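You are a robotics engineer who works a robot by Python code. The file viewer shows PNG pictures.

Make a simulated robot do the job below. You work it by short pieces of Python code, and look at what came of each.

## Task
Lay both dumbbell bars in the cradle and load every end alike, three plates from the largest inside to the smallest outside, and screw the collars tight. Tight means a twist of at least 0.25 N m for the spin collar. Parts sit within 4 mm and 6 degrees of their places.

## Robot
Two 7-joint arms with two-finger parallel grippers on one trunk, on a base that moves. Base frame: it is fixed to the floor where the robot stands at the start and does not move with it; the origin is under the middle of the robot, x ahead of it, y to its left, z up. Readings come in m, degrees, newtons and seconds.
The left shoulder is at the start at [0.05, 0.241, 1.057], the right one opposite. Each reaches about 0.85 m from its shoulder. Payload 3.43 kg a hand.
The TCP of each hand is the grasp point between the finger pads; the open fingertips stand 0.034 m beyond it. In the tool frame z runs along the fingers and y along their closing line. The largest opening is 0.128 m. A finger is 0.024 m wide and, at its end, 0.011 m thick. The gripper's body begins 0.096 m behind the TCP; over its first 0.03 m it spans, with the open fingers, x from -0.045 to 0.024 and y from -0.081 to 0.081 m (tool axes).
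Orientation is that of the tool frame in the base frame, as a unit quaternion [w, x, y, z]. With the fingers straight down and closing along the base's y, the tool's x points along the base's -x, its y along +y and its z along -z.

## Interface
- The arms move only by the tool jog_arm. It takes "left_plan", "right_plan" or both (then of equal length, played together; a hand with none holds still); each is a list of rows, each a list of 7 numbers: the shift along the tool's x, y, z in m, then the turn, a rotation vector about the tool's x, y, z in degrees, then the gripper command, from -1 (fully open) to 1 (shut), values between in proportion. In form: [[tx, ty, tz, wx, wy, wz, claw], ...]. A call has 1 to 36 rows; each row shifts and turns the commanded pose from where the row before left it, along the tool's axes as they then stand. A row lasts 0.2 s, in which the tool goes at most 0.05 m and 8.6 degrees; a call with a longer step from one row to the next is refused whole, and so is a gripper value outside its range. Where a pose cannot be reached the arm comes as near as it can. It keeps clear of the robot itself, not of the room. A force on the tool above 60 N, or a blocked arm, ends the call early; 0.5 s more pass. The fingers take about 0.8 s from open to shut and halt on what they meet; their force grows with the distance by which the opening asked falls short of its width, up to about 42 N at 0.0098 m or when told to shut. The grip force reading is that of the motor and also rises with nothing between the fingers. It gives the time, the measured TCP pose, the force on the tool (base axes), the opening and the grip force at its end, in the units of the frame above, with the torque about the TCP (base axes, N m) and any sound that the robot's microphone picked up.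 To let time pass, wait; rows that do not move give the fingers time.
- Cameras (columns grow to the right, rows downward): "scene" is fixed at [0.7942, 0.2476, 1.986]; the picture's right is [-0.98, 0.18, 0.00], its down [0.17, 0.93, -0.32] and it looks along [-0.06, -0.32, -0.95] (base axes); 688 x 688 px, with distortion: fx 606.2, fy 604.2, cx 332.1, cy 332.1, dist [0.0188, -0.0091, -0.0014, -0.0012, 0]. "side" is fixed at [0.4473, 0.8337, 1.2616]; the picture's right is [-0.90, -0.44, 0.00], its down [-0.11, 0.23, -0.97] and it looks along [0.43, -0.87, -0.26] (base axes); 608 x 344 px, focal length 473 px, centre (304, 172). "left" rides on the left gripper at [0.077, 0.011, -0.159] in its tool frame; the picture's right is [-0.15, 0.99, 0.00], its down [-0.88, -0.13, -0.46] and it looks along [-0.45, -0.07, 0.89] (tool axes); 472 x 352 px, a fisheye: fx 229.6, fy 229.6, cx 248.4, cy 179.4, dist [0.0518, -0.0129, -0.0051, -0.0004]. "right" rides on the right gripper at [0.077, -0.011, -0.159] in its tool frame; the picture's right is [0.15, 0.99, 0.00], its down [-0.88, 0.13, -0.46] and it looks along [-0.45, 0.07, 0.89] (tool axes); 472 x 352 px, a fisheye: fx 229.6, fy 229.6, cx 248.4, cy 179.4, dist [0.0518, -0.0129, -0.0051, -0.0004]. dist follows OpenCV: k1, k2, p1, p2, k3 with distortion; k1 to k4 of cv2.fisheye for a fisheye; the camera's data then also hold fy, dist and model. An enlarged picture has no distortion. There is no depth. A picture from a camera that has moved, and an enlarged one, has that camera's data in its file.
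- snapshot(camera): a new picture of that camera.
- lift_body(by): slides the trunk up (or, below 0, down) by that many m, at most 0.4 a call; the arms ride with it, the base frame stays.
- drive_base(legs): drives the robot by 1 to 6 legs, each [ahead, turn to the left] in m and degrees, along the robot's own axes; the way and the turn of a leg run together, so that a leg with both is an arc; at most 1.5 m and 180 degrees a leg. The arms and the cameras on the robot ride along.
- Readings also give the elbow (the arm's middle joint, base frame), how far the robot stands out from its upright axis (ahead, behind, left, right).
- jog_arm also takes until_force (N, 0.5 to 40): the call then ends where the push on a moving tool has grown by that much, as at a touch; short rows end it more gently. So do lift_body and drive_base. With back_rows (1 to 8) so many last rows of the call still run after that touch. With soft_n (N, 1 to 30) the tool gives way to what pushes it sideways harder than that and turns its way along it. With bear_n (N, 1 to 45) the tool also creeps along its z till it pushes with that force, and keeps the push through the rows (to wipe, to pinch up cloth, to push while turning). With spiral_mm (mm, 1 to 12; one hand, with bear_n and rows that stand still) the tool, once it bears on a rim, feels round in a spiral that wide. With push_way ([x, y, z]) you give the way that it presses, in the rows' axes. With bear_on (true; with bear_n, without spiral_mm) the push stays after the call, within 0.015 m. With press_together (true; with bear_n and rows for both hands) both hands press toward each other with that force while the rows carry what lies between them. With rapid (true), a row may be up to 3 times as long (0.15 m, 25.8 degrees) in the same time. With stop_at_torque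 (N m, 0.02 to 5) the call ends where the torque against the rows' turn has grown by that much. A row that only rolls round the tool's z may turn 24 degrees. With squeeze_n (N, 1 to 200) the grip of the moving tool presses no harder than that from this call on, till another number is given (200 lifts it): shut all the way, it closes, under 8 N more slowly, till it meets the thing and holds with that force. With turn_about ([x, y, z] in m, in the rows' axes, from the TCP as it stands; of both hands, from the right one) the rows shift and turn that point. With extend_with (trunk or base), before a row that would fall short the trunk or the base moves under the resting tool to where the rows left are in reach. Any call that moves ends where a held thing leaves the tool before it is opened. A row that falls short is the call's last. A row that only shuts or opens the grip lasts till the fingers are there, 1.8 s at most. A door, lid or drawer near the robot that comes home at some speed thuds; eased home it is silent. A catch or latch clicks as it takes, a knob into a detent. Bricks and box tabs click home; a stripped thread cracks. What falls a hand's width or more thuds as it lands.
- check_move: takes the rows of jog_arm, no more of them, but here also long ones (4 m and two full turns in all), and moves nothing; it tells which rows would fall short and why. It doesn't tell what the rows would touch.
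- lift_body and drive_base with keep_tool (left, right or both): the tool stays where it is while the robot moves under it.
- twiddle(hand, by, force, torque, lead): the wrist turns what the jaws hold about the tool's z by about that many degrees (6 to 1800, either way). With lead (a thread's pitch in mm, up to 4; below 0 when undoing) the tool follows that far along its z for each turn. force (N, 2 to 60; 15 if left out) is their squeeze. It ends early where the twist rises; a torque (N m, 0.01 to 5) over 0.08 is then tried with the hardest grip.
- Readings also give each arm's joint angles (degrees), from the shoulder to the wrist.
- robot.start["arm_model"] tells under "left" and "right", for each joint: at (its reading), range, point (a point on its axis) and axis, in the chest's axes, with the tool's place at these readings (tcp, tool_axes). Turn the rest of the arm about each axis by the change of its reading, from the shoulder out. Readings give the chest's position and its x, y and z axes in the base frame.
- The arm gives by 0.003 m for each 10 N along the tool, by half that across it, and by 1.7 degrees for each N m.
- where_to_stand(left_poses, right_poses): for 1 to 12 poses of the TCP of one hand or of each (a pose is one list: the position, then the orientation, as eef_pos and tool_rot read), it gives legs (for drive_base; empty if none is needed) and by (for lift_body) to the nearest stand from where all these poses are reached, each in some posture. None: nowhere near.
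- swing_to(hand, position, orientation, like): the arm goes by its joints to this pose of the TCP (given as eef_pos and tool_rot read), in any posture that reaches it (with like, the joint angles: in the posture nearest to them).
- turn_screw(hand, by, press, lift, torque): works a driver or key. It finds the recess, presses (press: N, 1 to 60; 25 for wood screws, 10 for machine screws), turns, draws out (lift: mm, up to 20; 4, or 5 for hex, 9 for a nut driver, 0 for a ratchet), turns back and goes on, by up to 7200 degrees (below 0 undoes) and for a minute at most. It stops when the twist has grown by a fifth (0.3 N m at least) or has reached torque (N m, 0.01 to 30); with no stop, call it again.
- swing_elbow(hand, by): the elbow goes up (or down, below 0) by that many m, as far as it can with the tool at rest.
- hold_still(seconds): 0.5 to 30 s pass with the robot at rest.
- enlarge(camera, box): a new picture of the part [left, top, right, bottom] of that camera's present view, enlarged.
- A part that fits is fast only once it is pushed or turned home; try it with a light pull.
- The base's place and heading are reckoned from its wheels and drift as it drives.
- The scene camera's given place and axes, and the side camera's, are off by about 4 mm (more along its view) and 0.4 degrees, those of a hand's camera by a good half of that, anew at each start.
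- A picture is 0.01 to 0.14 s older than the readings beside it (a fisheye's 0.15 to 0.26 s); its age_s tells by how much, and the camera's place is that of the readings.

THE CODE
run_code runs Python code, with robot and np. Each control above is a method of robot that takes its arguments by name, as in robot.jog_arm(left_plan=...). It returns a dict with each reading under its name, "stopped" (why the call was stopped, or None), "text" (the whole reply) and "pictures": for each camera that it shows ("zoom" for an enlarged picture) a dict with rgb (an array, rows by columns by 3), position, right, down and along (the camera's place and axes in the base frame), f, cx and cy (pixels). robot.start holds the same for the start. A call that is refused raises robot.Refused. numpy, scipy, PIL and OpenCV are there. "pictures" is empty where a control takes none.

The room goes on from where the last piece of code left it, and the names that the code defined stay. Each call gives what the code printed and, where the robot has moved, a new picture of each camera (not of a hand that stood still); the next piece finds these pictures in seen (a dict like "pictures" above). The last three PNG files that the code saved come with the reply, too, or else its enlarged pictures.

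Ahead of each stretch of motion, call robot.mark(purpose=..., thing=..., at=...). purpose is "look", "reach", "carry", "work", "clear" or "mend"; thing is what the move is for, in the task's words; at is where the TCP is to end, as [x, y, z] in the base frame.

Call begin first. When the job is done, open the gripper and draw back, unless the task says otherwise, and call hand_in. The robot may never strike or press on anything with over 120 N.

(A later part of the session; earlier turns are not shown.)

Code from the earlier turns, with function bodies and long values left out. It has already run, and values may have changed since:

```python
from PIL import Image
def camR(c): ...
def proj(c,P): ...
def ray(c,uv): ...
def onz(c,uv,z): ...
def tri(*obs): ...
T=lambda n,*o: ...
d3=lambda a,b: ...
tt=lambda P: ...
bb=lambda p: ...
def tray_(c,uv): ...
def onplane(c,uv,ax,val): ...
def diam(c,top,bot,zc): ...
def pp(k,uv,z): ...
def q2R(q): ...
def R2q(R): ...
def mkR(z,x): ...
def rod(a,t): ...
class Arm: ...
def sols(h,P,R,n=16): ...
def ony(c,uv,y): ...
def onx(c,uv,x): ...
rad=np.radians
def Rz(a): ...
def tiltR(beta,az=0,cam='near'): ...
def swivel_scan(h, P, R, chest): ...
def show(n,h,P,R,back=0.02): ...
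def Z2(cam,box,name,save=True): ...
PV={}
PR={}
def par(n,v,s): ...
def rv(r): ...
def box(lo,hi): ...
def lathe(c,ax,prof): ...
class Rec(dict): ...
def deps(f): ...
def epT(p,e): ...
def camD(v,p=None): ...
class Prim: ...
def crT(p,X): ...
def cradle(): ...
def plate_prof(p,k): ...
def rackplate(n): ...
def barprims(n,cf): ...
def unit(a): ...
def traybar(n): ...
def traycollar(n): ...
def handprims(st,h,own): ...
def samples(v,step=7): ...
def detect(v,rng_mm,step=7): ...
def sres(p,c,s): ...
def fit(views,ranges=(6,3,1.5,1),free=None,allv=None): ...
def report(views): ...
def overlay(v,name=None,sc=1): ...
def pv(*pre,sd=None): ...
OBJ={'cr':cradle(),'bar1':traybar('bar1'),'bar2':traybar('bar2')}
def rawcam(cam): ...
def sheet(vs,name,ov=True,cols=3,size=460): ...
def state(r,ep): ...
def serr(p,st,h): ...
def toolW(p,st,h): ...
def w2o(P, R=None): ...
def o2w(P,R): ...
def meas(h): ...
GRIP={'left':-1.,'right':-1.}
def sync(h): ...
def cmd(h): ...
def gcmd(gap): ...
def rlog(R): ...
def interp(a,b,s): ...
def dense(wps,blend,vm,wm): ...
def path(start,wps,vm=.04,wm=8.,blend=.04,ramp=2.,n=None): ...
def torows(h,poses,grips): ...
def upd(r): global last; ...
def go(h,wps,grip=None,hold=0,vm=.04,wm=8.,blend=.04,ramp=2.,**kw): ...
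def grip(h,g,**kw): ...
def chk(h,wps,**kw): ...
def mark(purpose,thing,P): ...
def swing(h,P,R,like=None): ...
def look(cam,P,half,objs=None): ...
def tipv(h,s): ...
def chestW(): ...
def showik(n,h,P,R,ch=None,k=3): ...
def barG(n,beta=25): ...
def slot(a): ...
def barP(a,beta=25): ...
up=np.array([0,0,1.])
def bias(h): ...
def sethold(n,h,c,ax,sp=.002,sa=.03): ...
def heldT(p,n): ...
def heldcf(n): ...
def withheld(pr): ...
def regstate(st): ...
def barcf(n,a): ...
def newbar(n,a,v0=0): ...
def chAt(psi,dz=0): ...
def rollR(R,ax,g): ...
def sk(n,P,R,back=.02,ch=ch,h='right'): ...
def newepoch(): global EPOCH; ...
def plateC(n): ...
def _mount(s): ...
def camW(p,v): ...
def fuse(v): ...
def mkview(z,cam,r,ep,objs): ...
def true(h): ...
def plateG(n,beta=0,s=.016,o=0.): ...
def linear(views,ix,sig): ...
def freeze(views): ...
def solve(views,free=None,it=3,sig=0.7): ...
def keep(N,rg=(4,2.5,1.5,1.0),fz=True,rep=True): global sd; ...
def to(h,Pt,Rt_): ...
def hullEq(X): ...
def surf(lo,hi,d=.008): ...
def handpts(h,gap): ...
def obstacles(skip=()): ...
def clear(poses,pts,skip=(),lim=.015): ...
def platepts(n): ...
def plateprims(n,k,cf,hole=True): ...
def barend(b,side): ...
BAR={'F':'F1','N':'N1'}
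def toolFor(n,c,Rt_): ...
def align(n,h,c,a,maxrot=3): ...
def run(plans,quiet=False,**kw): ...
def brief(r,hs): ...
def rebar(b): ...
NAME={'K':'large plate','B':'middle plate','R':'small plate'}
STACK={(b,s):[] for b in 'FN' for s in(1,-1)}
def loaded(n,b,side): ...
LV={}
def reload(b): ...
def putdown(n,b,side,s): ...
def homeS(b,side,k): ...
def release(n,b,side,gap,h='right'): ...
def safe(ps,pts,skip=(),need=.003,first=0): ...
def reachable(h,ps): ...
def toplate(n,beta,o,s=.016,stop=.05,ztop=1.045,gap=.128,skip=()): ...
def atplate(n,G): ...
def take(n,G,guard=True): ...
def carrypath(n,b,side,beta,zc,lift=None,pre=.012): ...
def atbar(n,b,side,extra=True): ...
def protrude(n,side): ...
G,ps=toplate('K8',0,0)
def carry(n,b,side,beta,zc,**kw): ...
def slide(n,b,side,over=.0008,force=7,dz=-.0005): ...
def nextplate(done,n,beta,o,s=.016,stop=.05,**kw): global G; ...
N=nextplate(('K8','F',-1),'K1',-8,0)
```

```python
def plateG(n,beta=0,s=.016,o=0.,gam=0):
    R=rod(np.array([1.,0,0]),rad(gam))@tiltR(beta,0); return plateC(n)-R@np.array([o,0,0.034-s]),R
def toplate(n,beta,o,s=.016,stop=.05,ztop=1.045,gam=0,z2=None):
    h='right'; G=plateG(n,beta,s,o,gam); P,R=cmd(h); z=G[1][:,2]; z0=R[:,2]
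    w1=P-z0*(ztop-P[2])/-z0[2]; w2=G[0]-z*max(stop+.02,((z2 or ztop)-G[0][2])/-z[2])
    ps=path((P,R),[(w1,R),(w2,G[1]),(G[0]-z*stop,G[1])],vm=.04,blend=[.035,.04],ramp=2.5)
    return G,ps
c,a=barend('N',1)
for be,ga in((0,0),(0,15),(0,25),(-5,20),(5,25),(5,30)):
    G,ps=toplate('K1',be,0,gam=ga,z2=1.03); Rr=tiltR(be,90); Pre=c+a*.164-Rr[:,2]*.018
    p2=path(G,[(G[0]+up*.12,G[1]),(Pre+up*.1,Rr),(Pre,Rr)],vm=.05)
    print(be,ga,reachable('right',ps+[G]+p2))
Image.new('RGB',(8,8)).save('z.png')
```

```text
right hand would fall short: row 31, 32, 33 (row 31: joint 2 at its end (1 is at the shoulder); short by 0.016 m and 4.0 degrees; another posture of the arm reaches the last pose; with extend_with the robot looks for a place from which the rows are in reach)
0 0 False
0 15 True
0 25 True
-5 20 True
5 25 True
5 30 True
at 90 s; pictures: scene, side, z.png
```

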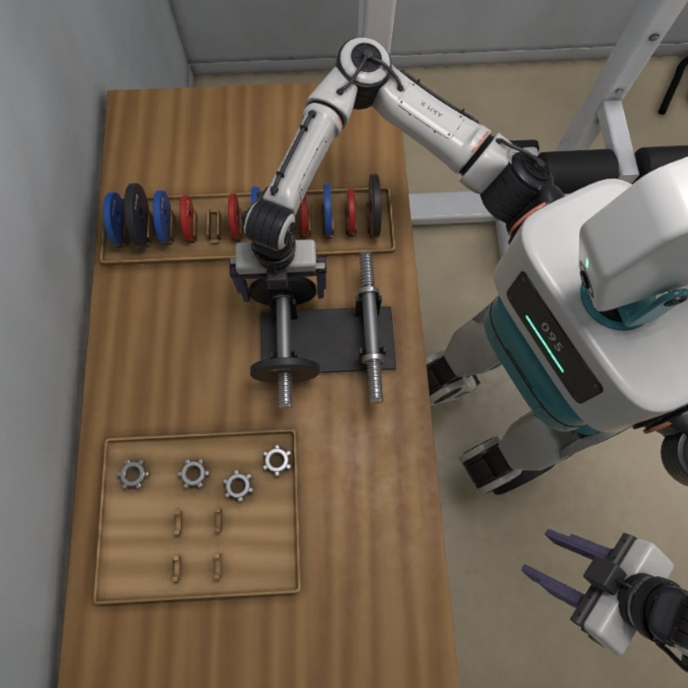

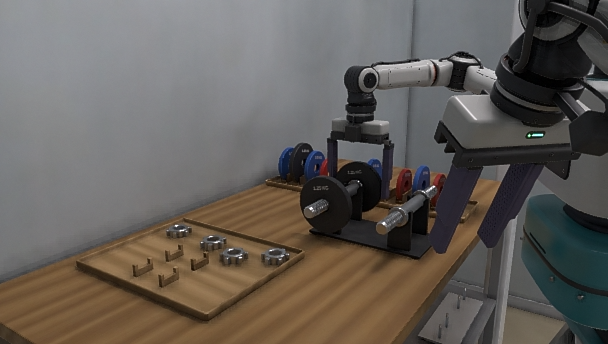

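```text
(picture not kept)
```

```python
def nextplate(done,n,beta,o,s=.016,stop=.05,rel=True,**kw):
    global G
    dn,b,side=done; P,R=cmd('right'); mark('clear',NAME[dn[0]],P-R[:,2]*.09)
    if rel: release(dn,b,side,min(.128,2*PV['r'+dn[0]]+.016))
    G,ps=toplate(n,beta,o,s,stop,**kw); g1=gcmd(min(.128,2*PV['r'+n[0]]+.018)); g0=GRIP['right']
    if safe(ps,handpts('right',(1-min(g0,g1))*.064),skip=(dn,n)) and safe(ps,handpts('right',(1-g0)*.064),skip=(n,),need=0.0002) and reachable('right',ps):
        mark('reach',NAME[n[0]],G[0]); k=len(ps); gs=[g0]*(k//3)+[g1]*(k-k//3+2)
        r=run({'right':(ps+[ps[-1]]*2,gs)}); return atplate(n,G)
N=nextplate(('K8','F',-1),'K1',0,0,rel=False,gam=20,z2=1.03)
if N:
    N2=[look('scene',slot(1),.17),look('side',slot(1)+[0,0,0],.14)]; keep(N2); pv(BAR['F'],LV['K5'],LV['K8']); sheet(N[:2]+N2,'o1',cols=4,size=340)
```

```text
rows 17 near {}
rows 17 near {'K8': (0.0013, 0)}
r t=93.6 P [ 0.6376 -0.3     0.9821] err [-3.1  1.3  0.6] F [0.2 0.1 0. ] T [ 0.01 -0.01  0.01] gap 0.128 J 102 129 -79 129 116 -101 30
plate in tool [-0.0011 -0.0026  0.0689] true-cmd [-1.2247  1.7946  1.5007]
0 scene 331 med 0.07 mm | 1 side 330 med 0.13 mm | 
F6_u -0.0009; F6_v 0.0013; F6_z -0.0000; F6_a -0.0009; F6_b -0.0002; K5@F6_s 0.0775; K5@F6_du -0.0003; K5@F6_dz -0.0008; K5@F6_ta -0.0018; K5@F6_tb 0.0027; K8@F6_s 0.0776; K8@F6_du -0.0002; K8@F6_dz -0.0011; K8@F6_ta -0.0009; K8@F6_tb 0.0007
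at 94 s; pictures: scene, right, side, o1.png
```

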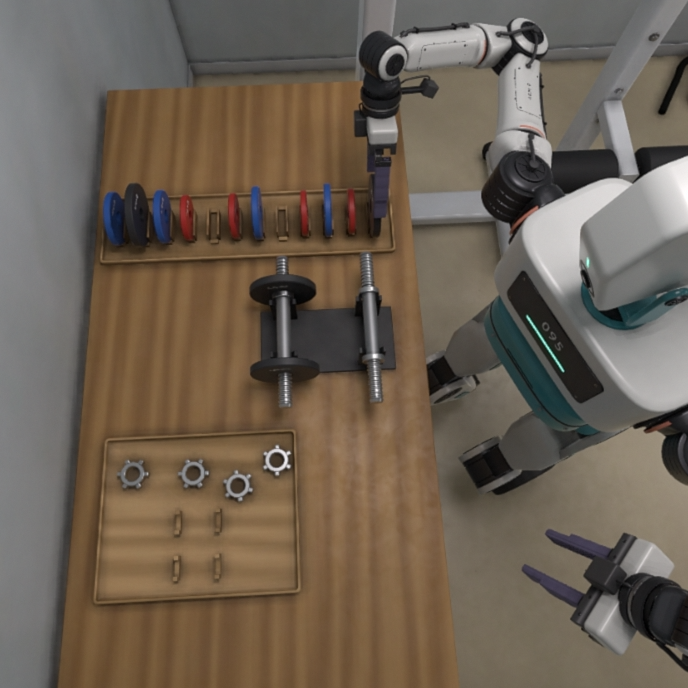

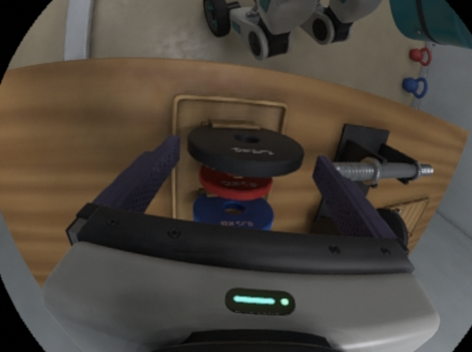

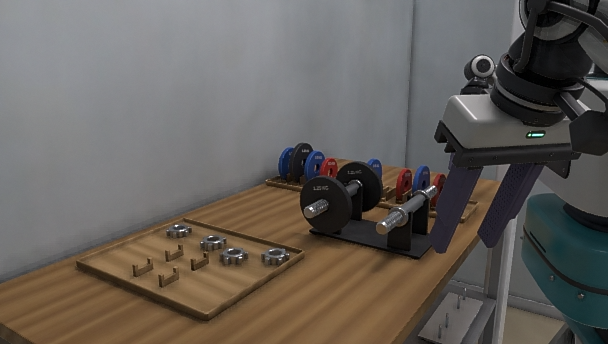

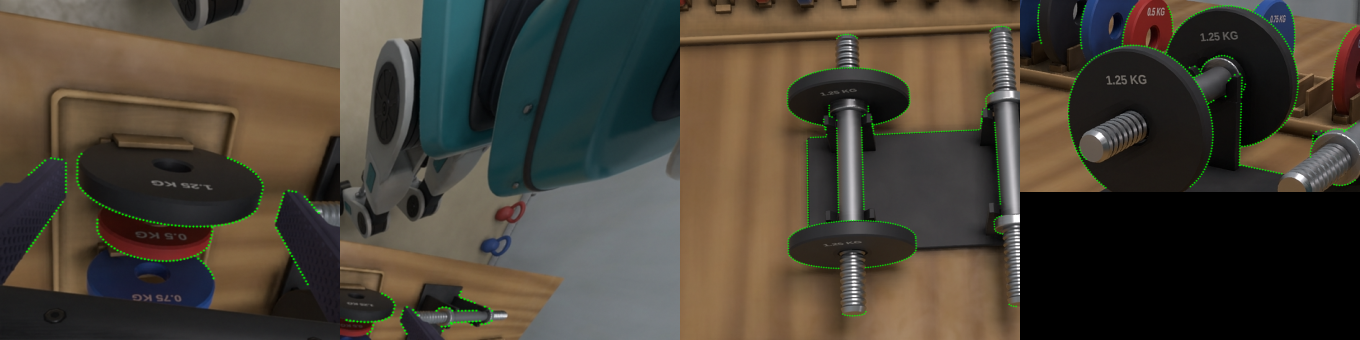

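```python
def take(n,G,guard=True):
    h='right'; k=n[0]
    T_=to(h,*G); d=(T_[0]-cmd(h)[0])@G[1][:,2]
    r=go(h,[(T_[0]-G[1][:,2]*d*.7,T_[1]),T_],vm=.012 if guard else .02,ramp=1.5,blend=.005,quiet=True,**(dict(until_force=6) if guard else {}))
    if r['stopped']: brief(r,[h]); return False
    r=grip(h,1.)
    if abs(r['right_finger_gap']-2*PV['r'+k]+.0015)>.003: print('odd gap'); return False
    sethold('h'+n,h,plateC(n),[1,PV[n+'_a'],PV[n+'_b']],.0015,.015)
    PV['h'+n+'_h1']=0; PR['h'+n+'_h1']=(0,.0005); del OBJ[n]; return True
if take('K1',G):
    N=carry('K1','N',1,0,1.04)
    if N: sheet(N,'o1',cols=4,size=340)
```

```text
r t=97.2 P [ 0.6396 -0.2839  0.9345] err [-2.3  2.1  1.4] F [ 0.8 -0.4  0.6] T [-0.01 -0.    0.  ] gap 0.123 J 101 130 -88 132 110 -92 29
rows 22 near {'N': (0.0127, 17)}
r t=102.2 P [0.6667 0.1438 0.9512] err [ 0.1  0.3 -1.7] F [ -0.6   0.6 -11.8] T [-0.03 -0.02  0.  ] gap 0.1226 J 98 22 -88 105 98 -93 18
s 0.1646 off [-1.2 -0.  -2.9] tilt [-0.   0.   0.1] hold [-0.2  0.1 19.9] bar v -0.0001 true-cmd [-0.9  1.3 -0.9]
at 102 s; pictures: scene, right, side, o1.png
```

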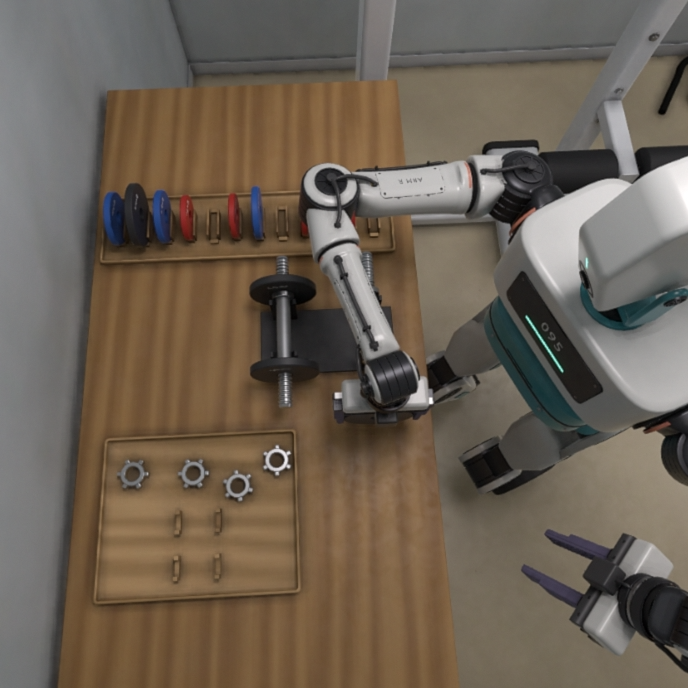

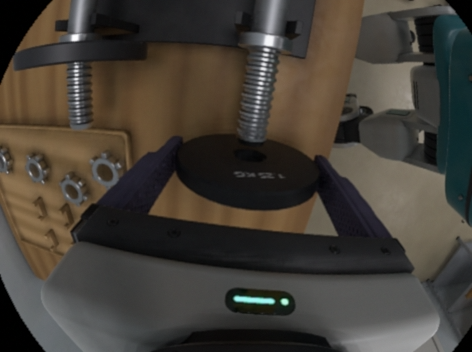

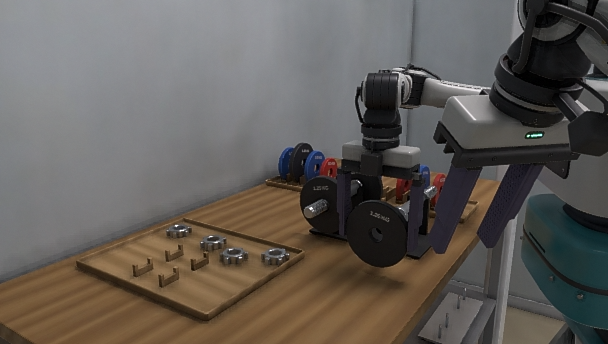

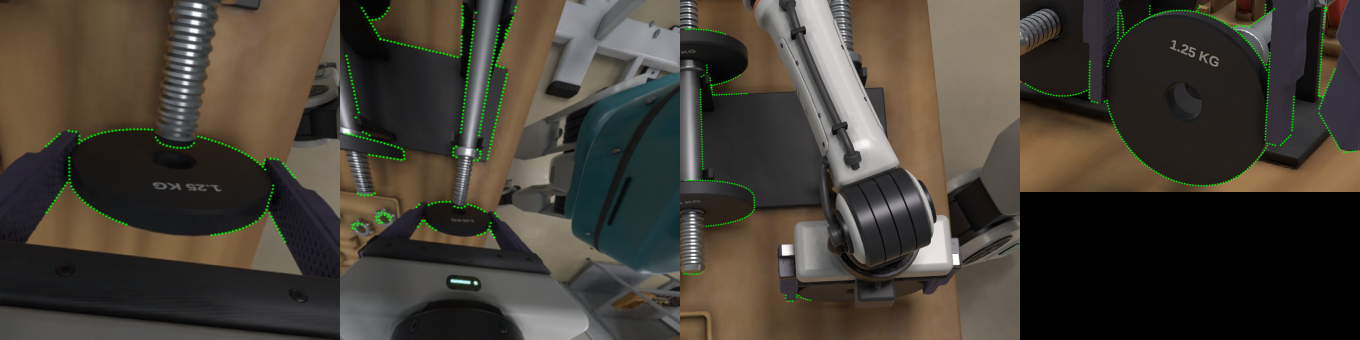

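```python
r,N=slide('K1','N',1,over=.0012,dz=.0002); sheet(N,'o1',cols=4,size=340)
```

```text
r t=106.5 P [0.668  0.0565 0.9559] err [ 0.2  1.3 -0.1] F [  0.7   2.3 -12.8] T [ 0.05  0.04 -0.04] gap 0.1226 J 98 39 -87 120 100 -94 17
s 0.0775 off [ 0.4 -0.   1. ] tilt [-0.2  0.   0. ] hold [-0.2  0.1 19.9] bar v -0.0002 true-cmd [-0.1  2.2 -0.1]
home 0.0776 aimed 0.0776
at 107 s; pictures: scene, right, side, o1.png
```

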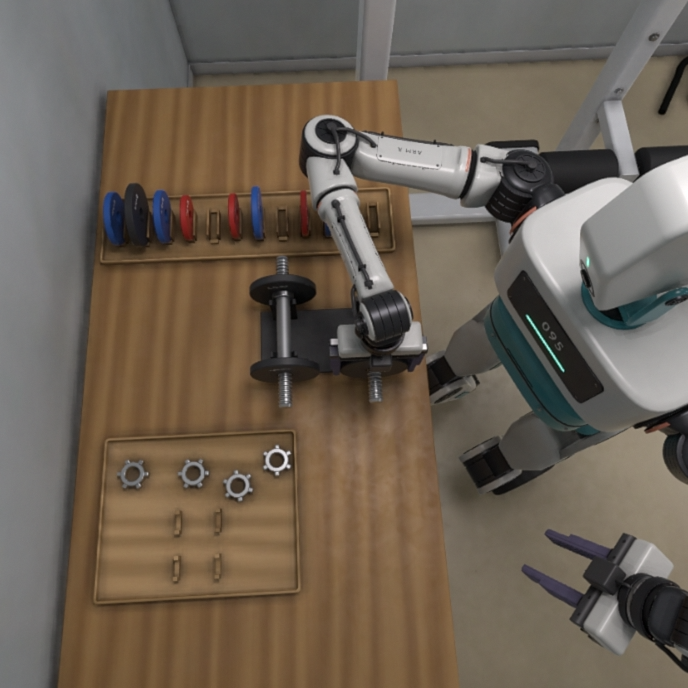

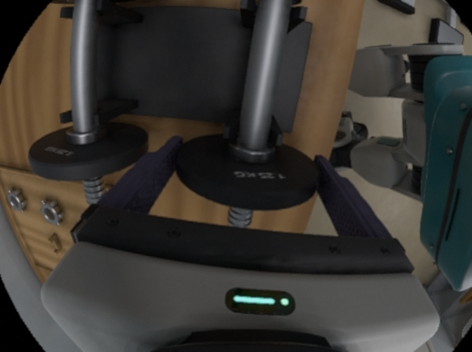

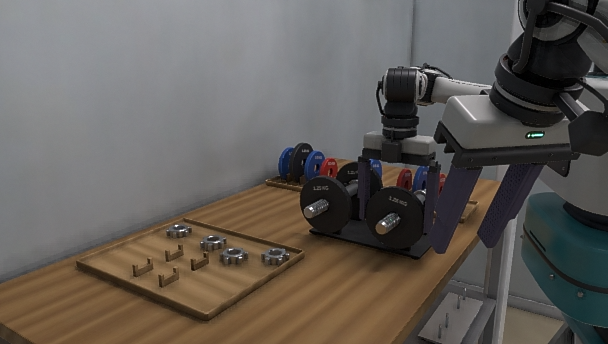

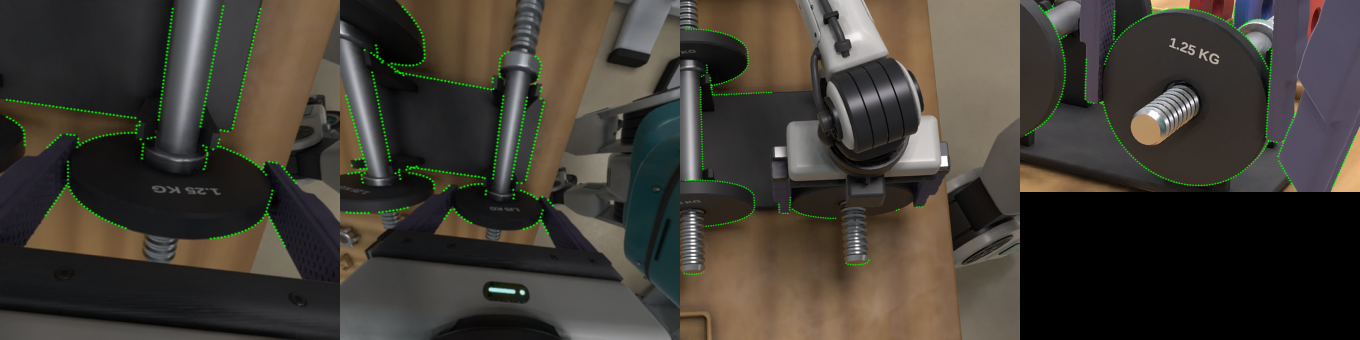

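```python
def release(n,b,side,gap,h='right'):
    c,a=barend(b,side); d=heldcf('h'+n)(PV)[0]-c; s=d@a; P,R=cmd(h); P1=P+a*.0006-up*(np.clip((d-a*s)[2],-.001,.002)+.0018)
    r=run({h:([(P1,R)]*4,[1,1,gcmd(gap),gcmd(gap)])},quiet=True); putdown(n,b,side,s); return r
N=nextplate(('K1','N',1),'K11',27,0,ztop=1.06,z2=1.03)
if N:
    N2=[look('scene',slot(-1),.17),look('side',slot(-1)+[0,.05,0],.14)]; keep(N2); pv(BAR['N'],LV['K1']); sheet(N[:2]+N2,'o1',cols=4,size=340)
```

```text
rows 19 near {'K8': (0.0078, 10)}
rows 19 near {'K1': (0.0017, 0), 'K8': (0.0078, 10)}
r t=112.1 P [ 1.0796 -0.2769  0.9789] err [0.3 0.7 0.8] F [ 0.3 -0.1  0.6] T [-0.01 -0.01  0.01] gap 0.1278 J 96 63 -88 58 80 -72 20
plate in tool [ 0.0001 -0.0006  0.069 ] true-cmd [-0.1793  0.4911  0.9745]
0 scene 308 med 0.08 mm | 1 side 317 med 0.13 mm | 
N3_u -0.0005; N3_v -0.0004; N3_z -0.0000; N3_a -0.0036; N3_b -0.0004; K1@N3_s 0.0778; K1@N3_du 0.0002; K1@N3_dz -0.0010; K1@N3_ta -0.0021; K1@N3_tb 0.0019
at 112 s; pictures: scene, right, side, o1.png
```

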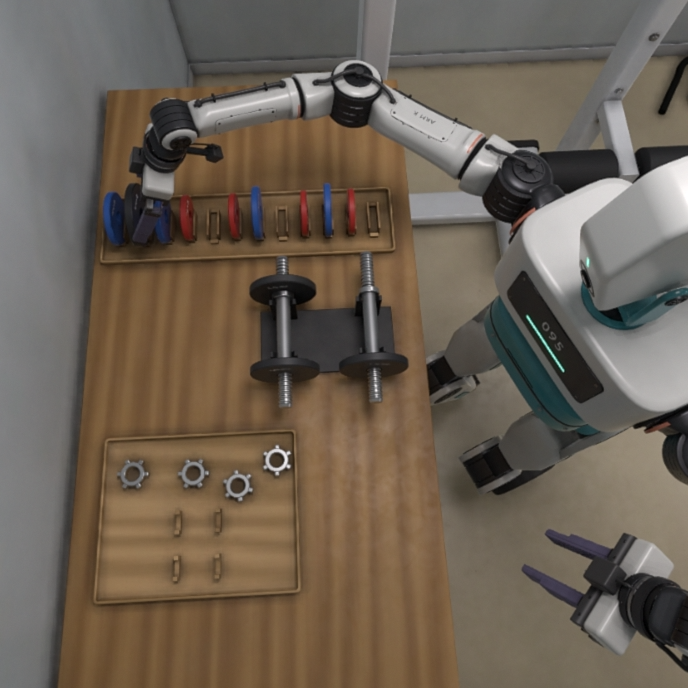

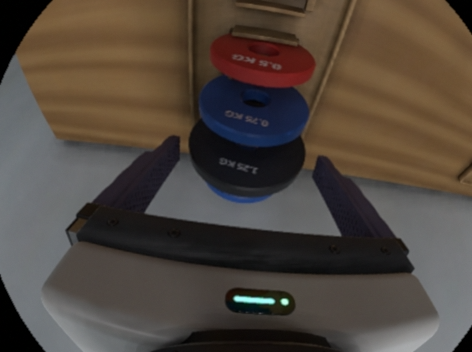

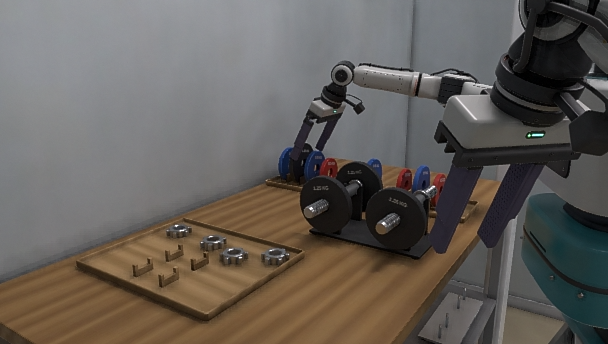

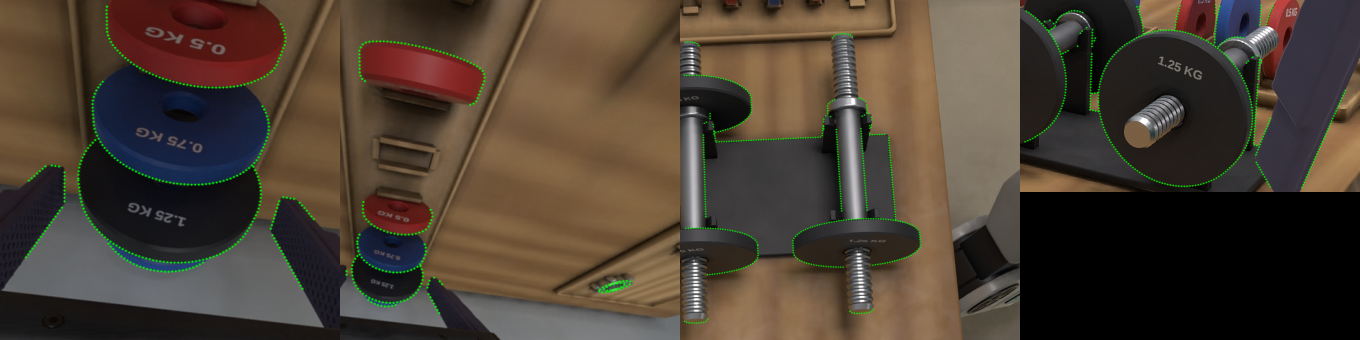

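```python
ok=reachable('right',path(cmd('right'),[G,(G[0]+up*.125,G[1]),(np.array([.667,-.19,1.055]),tiltR(27,90)),(np.array([.667,-.19,.95]),tiltR(27,90))],blend=[.001,.03,.03]))
if ok and take('K11',G):
    N=carry('K11','N',-1,27,1.045)
    if N: sheet(N,'o1',cols=4,size=340)
```

```text
r t=115.8 P [ 1.1019 -0.2782  0.9331] err [-0.3 -0.   0.5] F [-0.7 -2.6  0.2] T [ 0.02 -0.01  0.07] gap 0.1226 J 90 58 -88 48 81 -66 16
rows 22 near {'N': (0.0119, 15), 'rack': (0.0113, 18)}
r t=121.3 P [ 0.668  -0.1911  0.9515] err [1.2 1.6 0.9] F [  0.3  -0.1 -12.5] T [-0.12  0.05  0.  ] gap 0.1226 J 107 117 -94 136 112 -84 -44
s 0.1633 off [ 1.7 -0.   0.2] tilt [ 0.3 -0.   0. ] hold [ 0.2 -0.1 17.8] bar v -0.0004 true-cmd [1.6 1.7 0.7]
at 121 s; pictures: scene, right, side, o1.png
```

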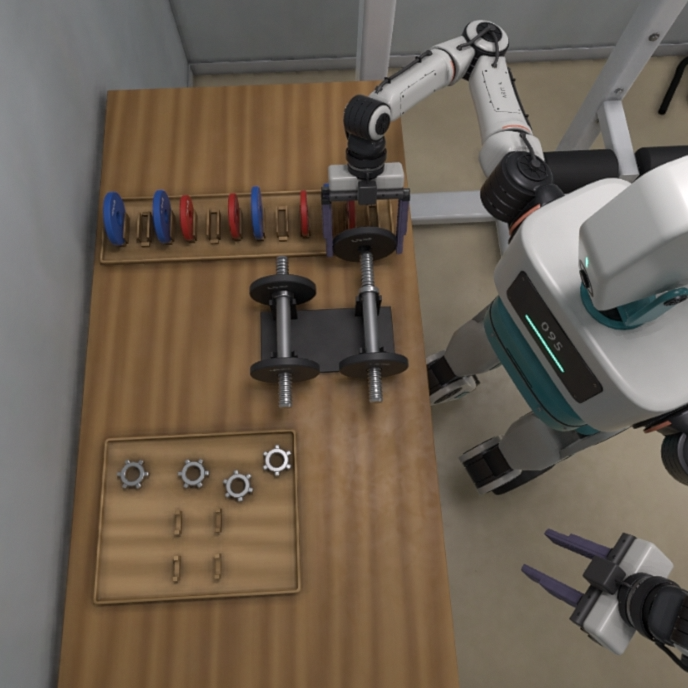

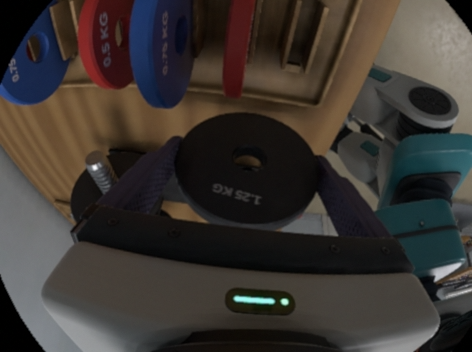

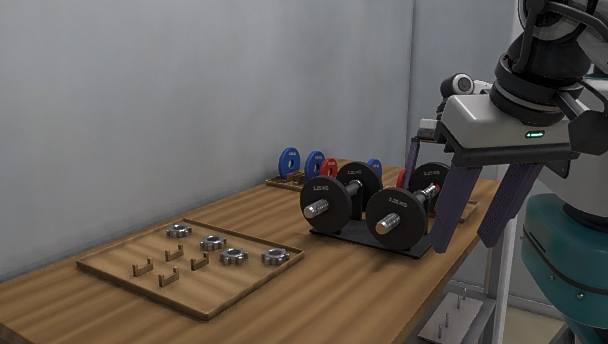

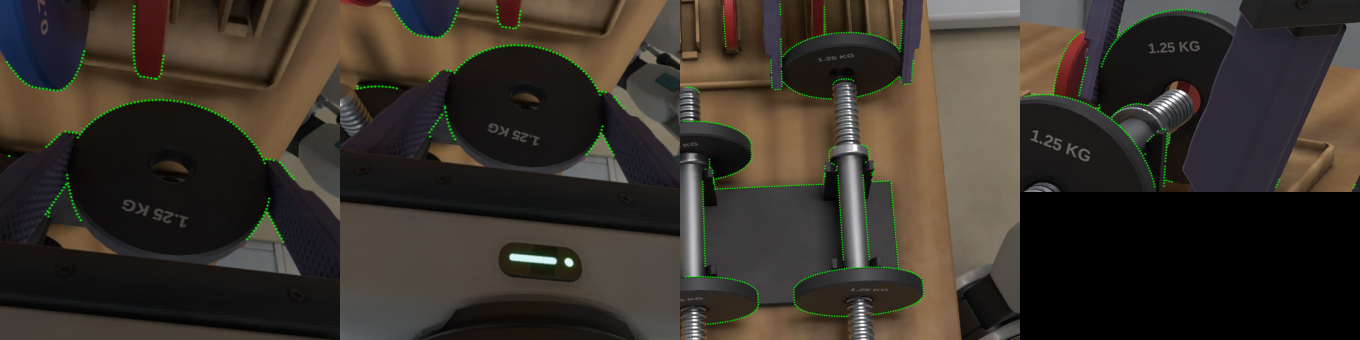

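```python
P,R=cmd('right')
if reachable('right',path((P,R),[(P+[0,.09,0],R)],vm=.005)):
    r,N=slide('K11','N',-1,over=.0012,dz=-.0003); sheet(N,'o1',cols=4,size=340)
```

```text
r t=125.7 P [ 0.6648 -0.1057  0.9519] err [-0.4 -0.1  1.9] F [  2.4  -3.  -12.9] T [-0.1  -0.02 -0.02] gap 0.1226 J 104 101 -94 142 107 -74 -25
s 0.0773 off [-1.1  0.   0.3] tilt [ 0. -0. -0.] hold [ 0.3 -0.1 18.1] bar v -0.0004 true-cmd [0.2 0.3 1.5]
home 0.0776 aimed 0.0776
at 126 s; pictures: scene, right, side, o1.png
```

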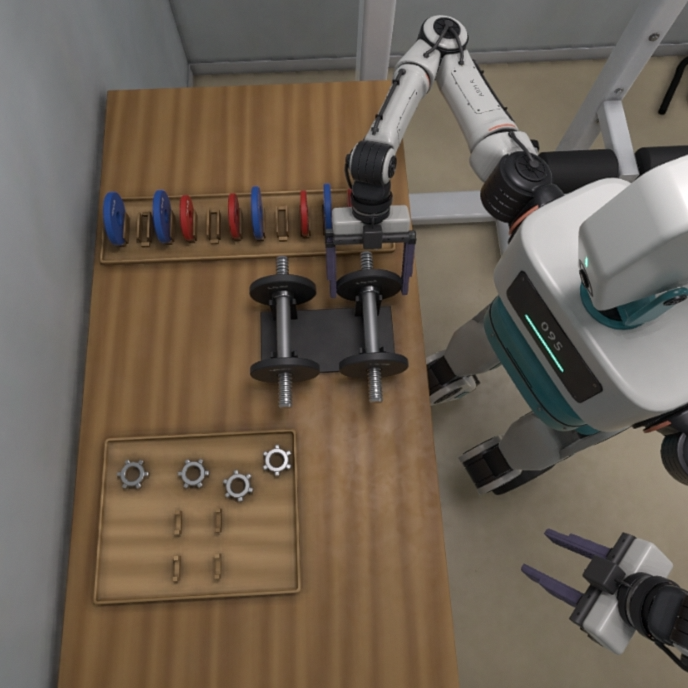

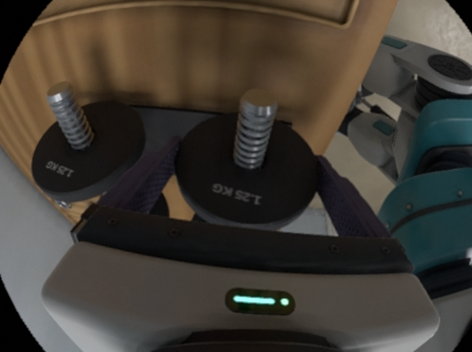

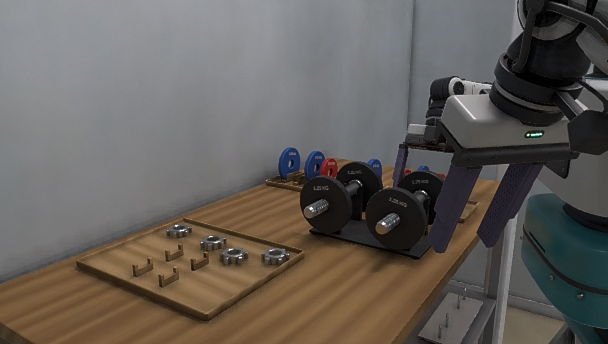

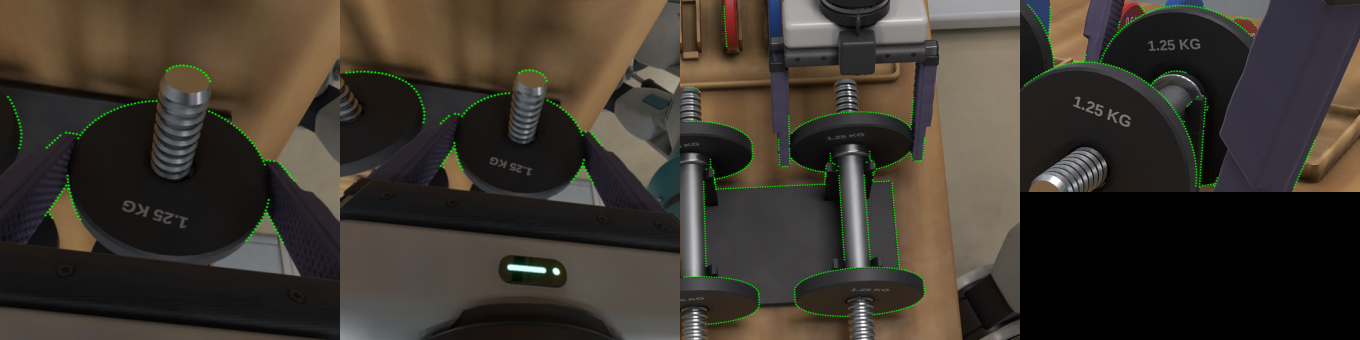

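```python
N=nextplate(('K11','N',-1),'B6',0,.0062,ztop=1.03,z2=1.03,stop=.04)
if N:
    N2=[look('scene',slot(-1),.17),look('scene',slot(1),.17)]; keep(N2,rep=False); pv(BAR['N'],LV['K11']); sheet(N[:2]+N2,'o1',cols=4,size=340)
```

```text
rows 18 near {}
rows 18 near {'K11': (-0.0007, 0)}
at 128 s; pictures: scene, right, side
```

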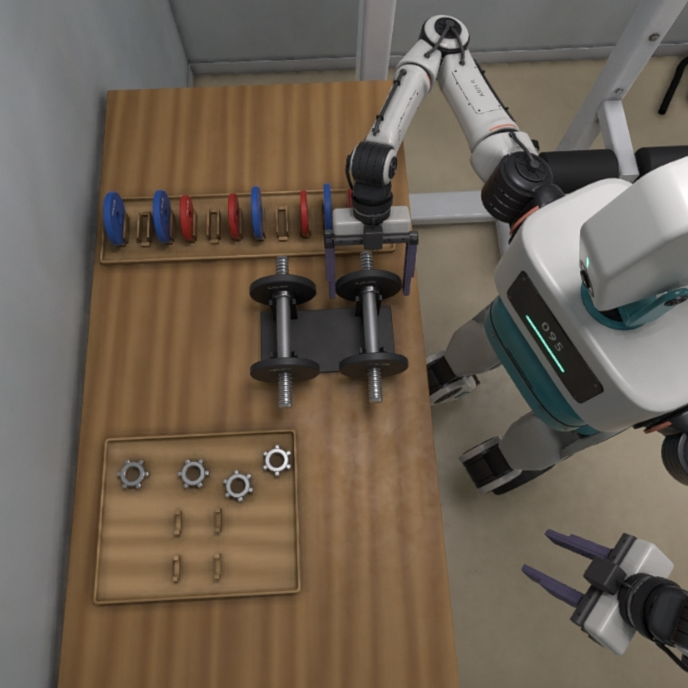

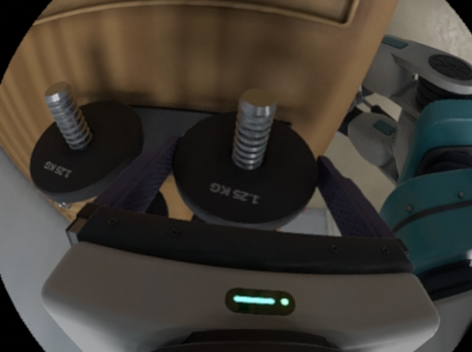

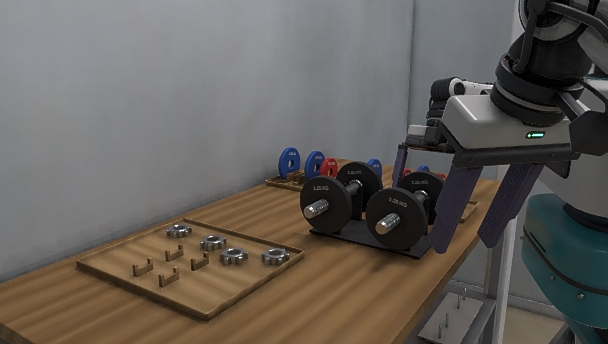

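```python
def toplate(n,beta,o,s=.016,stop=.05,ztop=1.045,gam=0,z2=None,shift=np.zeros(3)):
    h='right'; G=plateG(n,beta,s,o,gam); P,R=cmd(h); z=G[1][:,2]; z0=R[:,2]; P1=P+shift
    w1=P1-z0*(ztop-P[2])/-z0[2]; w2=G[0]-z*max(stop+.02,((z2 or ztop)-G[0][2])/-z[2])
    ps=path((P1,R),[(w1,R),(w2,G[1]),(G[0]-z*stop,G[1])],vm=.04,blend=[.035,.04],ramp=2.5)
    if np.linalg.norm(shift)>.001: ps=[(P1,R)]+ps
    return G,ps
def nextplate(done,n,beta,o,s=.016,stop=.05,rel=True,**kw):
    global G
    dn,b,side=done; P,R=cmd('right'); mark('clear',NAME[dn[0]],P-R[:,2]*.09)
    if rel: release(dn,b,side,min(.128,2*PV['r'+dn[0]]+.016))
    c,a=barend(b,side); P,R=cmd('right'); y=R[:,1]; sh=y*((c+a*PV[LV[dn]+'_s']-P)@y)
    G,ps=toplate(n,beta,o,s,stop,shift=sh,**kw); g1=gcmd(min(.128,2*PV['r'+n[0]]+.018)); g0=GRIP['right']
    inner=tuple(STACK[(b,side)])
    if safe(ps,handpts('right',(1-min(g0,g1))*.064),skip=inner+(n,),need=.008) and safe(ps,handpts('right',(1-g0)*.064),skip=(n,),need=-.0015) and reachable('right',ps):
        mark('reach',NAME[n[0]],G[0]); k=len(ps); gs=[g0]*(k//3)+[g1]*(k-k//3+2)
        r=run({'right':(ps+[ps[-1]]*2,gs)}); return atplate(n,G)
N=nextplate(('K11','N',-1),'B6',0,.0062,rel=False,ztop=1.03,z2=1.03,stop=.04)
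if N:
    N2=[look('scene',slot(-1),.17),look('scene',slot(1),.17)]; keep(N2,rep=False); pv(BAR['N'],LV['K11']); sheet(N[:2]+N2,'o1',cols=4,size=340)
```

```text
rows 19 near {}
rows 19 near {'K11': (0.0018, 0)}
r t=132.0 P [ 0.8812 -0.2754  0.9668] err [-0.7  2.9  1. ] F [-0.6 -0.1  0.4] T [-0.02 -0.    0.03] gap 0.1228 J 96 80 -84 88 91 -102 33
plate in tool [ 0.0054 -0.0008  0.0594] true-cmd [-0.793   1.1421  1.4083]
N5_u -0.0006; N5_v -0.0004; N5_z -0.0001; N5_a -0.0050; N5_b -0.0000; K11@N5_s 0.0774; K11@N5_du -0.0002; K11@N5_dz -0.0010; K11@N5_ta 0.0002; K11@N5_tb -0.0003
at 132 s; pictures: scene, right, side, o1.png
```

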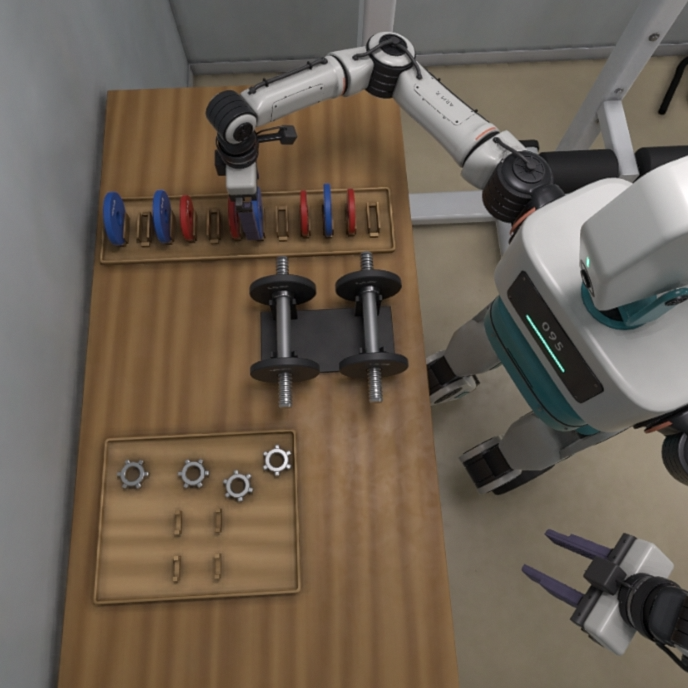

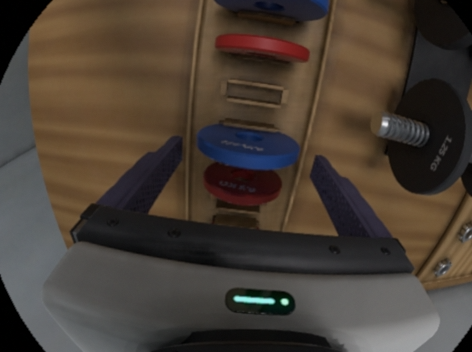

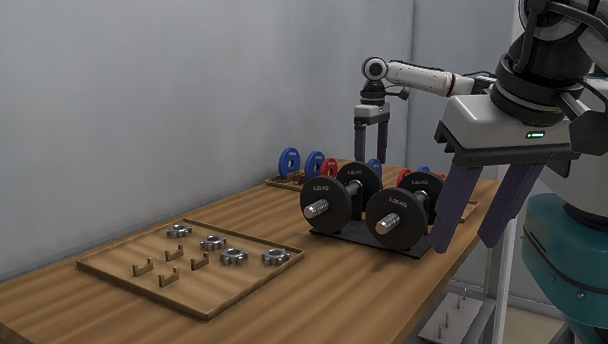

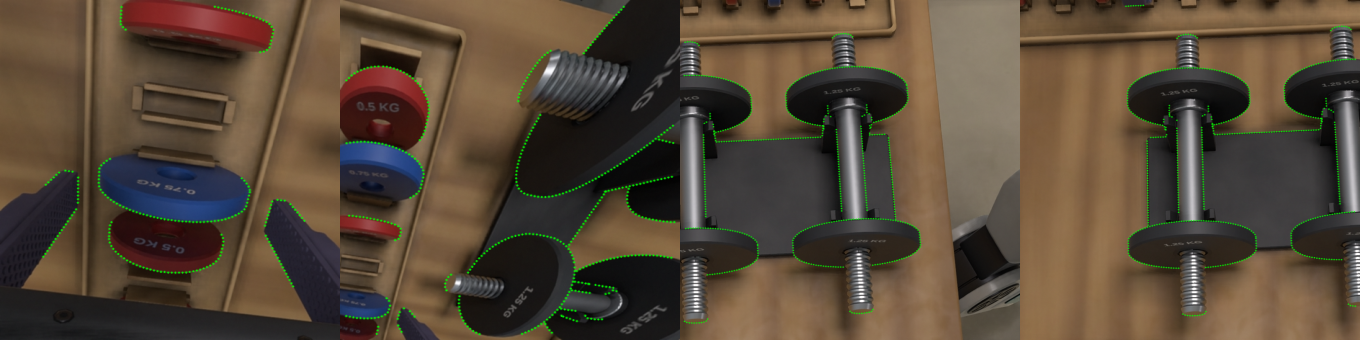

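```python
def carry(n,b,side,beta,zc,need=.006,**kw):
    ps,end=carrypath(n,b,side,beta,zc,**kw)
    if safe(ps,np.r_[platepts('h'+n),handpts('right',2*PV['r'+n[0]])],first=3,need=need) and reachable('right',ps):
        mark('carry',NAME[n[0]],end); r=run({'right':(ps+[ps[-1]]*2,None)})
        if not r['stopped']: return atbar(n,b,side)
if take('B6',G,guard=False):
    N=carry('B6','F',1,0,1.072)
    if N: sheet(N,'o1',cols=4,size=340); print('protrude',protrude('B6',1))
```

```text
r t=134.3 P [ 0.8825 -0.2778  0.9263] err [-0.2  1.5  1.9] F [1.1 0.7 0.8] T [ 0.01 -0.05  0.02] gap 0.1028 J 92 81 -86 89 90 -96 33
rows 24 near {'F': (0.0125, 19)}
r t=139.8 P [0.8251 0.1524 0.9508] err [-1.6  0.5 -2.6] F [-0.1 -0.4 -6.9] T [ 0.05 -0.    0.02] gap 0.1028 J 100 20 -94 72 99 -92 -13
s 0.1641 off [-0.4 -0.  -1.9] tilt [-0.3  0.   0.2] hold [ 6.6 -0.  18.6] bar v 0.0012 true-cmd [-0.4  0.5 -1.8]
protrude -0.000966441637499562
at 140 s; pictures: scene, right, side, o1.png
```

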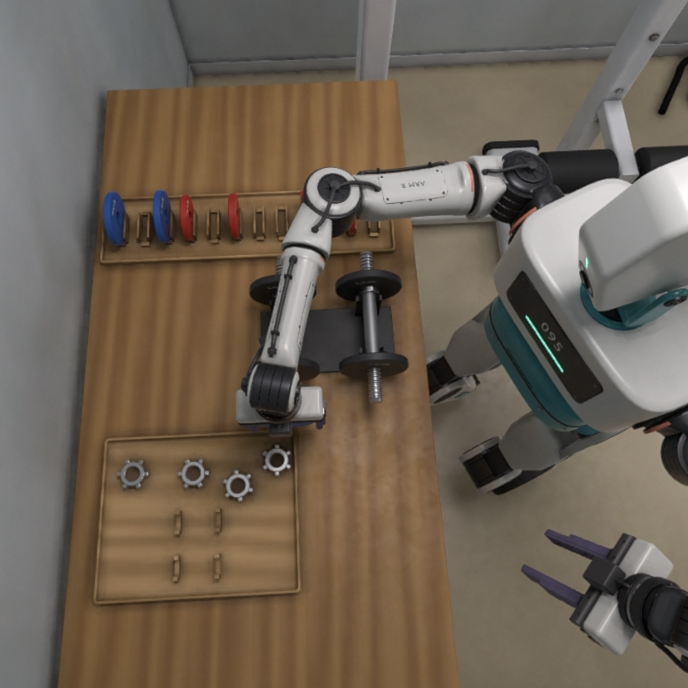

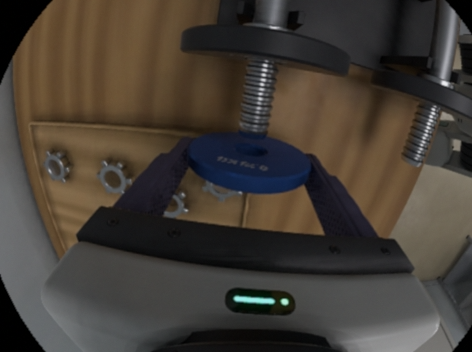

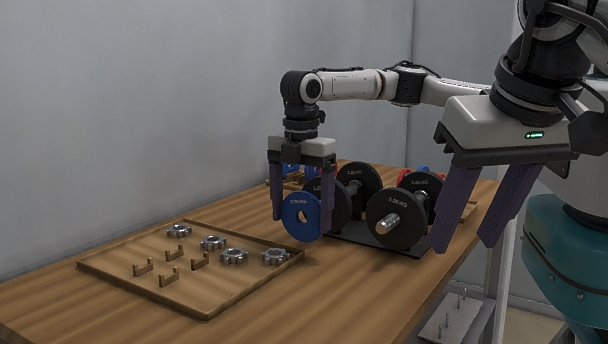

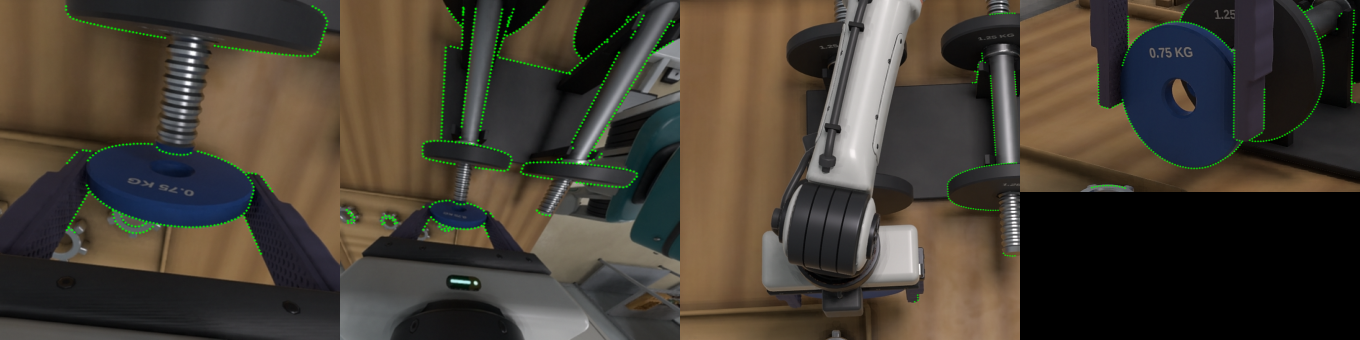

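```python
r,N=slide('B6','F',1,over=.0022,dz=-.0003); sheet(N,'o1',cols=4,size=340)
```

```text
r t=143.5 P [0.8262 0.0803 0.9548] err [-0.8  3.1 -0.2] F [-0.3  2.3 -9.5] T [ 0.22 -0.   -0.13] gap 0.1028 J 100 33 -95 86 99 -92 -14
s 0.0915 off [0.6 0.  0.8] tilt [-0.1 -0.  -0.1] hold [ 6.6 -0.  18.6] bar v 0.0013 true-cmd [ 0.2  2.8 -0.7]
home 0.0914 aimed 0.0915
at 144 s; pictures: scene, right, side, o1.png
```

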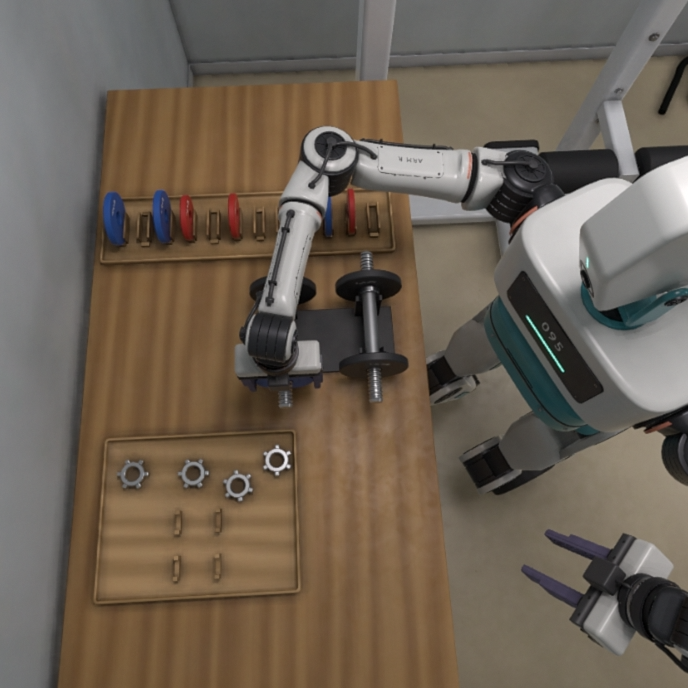

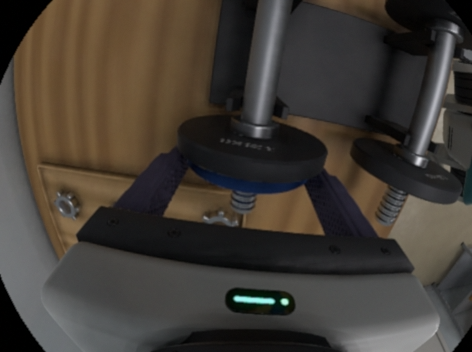

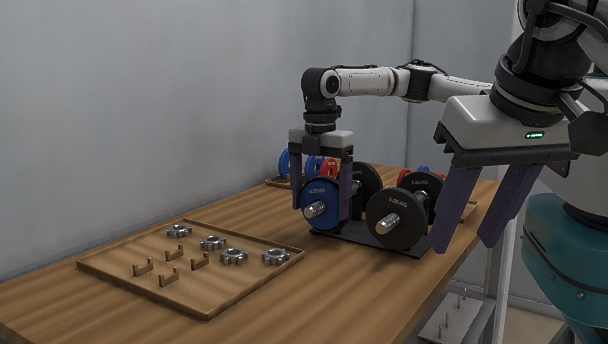

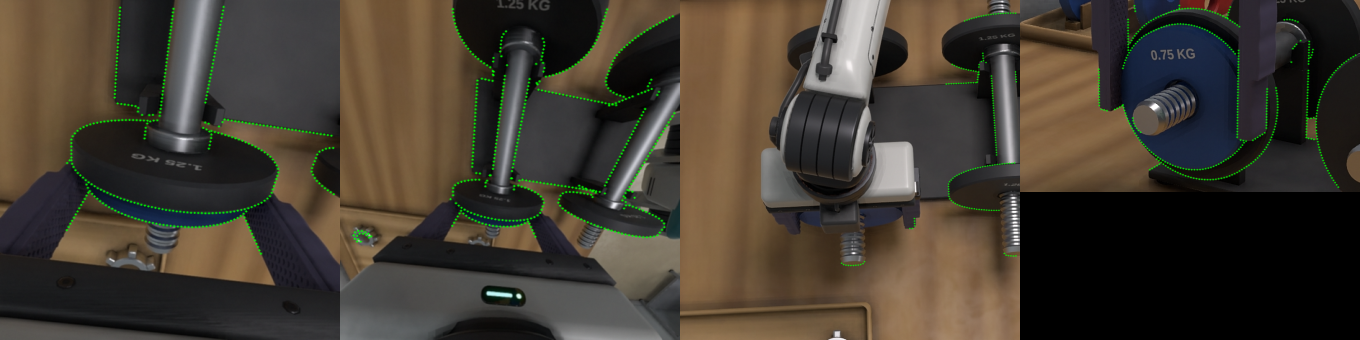

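```python
def nextplate(done,n,beta,o,s=.016,stop=.04,rel=True,**kw):
    global G
    dn,b,side=done; P,R=cmd('right'); mark('clear',NAME[dn[0]],P-R[:,2]*.09)
    if rel: release(dn,b,side,min(.128,2*PV['r'+dn[0]]+.016))
    c,a=barend(b,side); P,R=cmd('right'); sh=a*.004
    G,ps=toplate(n,beta,o,s,stop,shift=sh,**kw); g1=gcmd(min(.128,2*PV['r'+n[0]]+.018)); g0=GRIP['right']
    inner=tuple(STACK[(b,side)])
    if safe(ps,handpts('right',(1-min(g0,g1))*.064),skip=inner+(n,),need=.008) and safe(ps,handpts('right',(1-g0)*.064),skip=(n,),need=-.0015) and reachable('right',ps):
        mark('reach',NAME[n[0]],G[0]); k=len(ps); gs=[g0]*(k//3)+[g1]*(k-k//3+2)
        r=run({'right':(ps+[ps[-1]]*2,gs)}); return atplate(n,G)
N=nextplate(('B6','F',1),'B10',16,-.0062,s=.014,ztop=1.065,z2=1.06)
if N:
    N2=[look('scene',slot(1),.17),look('side',slot(1)+[0,.05,0],.14)]; keep(N2,rep=False); pv(BAR['F']+'_v',LV['B6']); sheet(N[:2]+N2,'o1',cols=4,size=340)
```

```text
rows 20 near {}
rows 20 near {'K5': (0.0026, 0), 'B6': (0.0076, 0)}
r t=149.3 P [ 1.0426 -0.276   0.9653] err [1.5 2.1 1.5] F [-0.1 -0.   0.3] T [-0.01  0.01  0.  ] gap 0.1231 J 102 62 -98 56 88 -81 18
plate in tool [-0.0043 -0.0014  0.0617] true-cmd [1.5299 1.7918 2.2066]
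F8_v 0.0012; B6@F8_s 0.0917; B6@F8_du 0.0001; B6@F8_dz -0.0010; B6@F8_ta -0.0044; B6@F8_tb 0.0014
at 149 s; pictures: scene, right, side, o1.png
```

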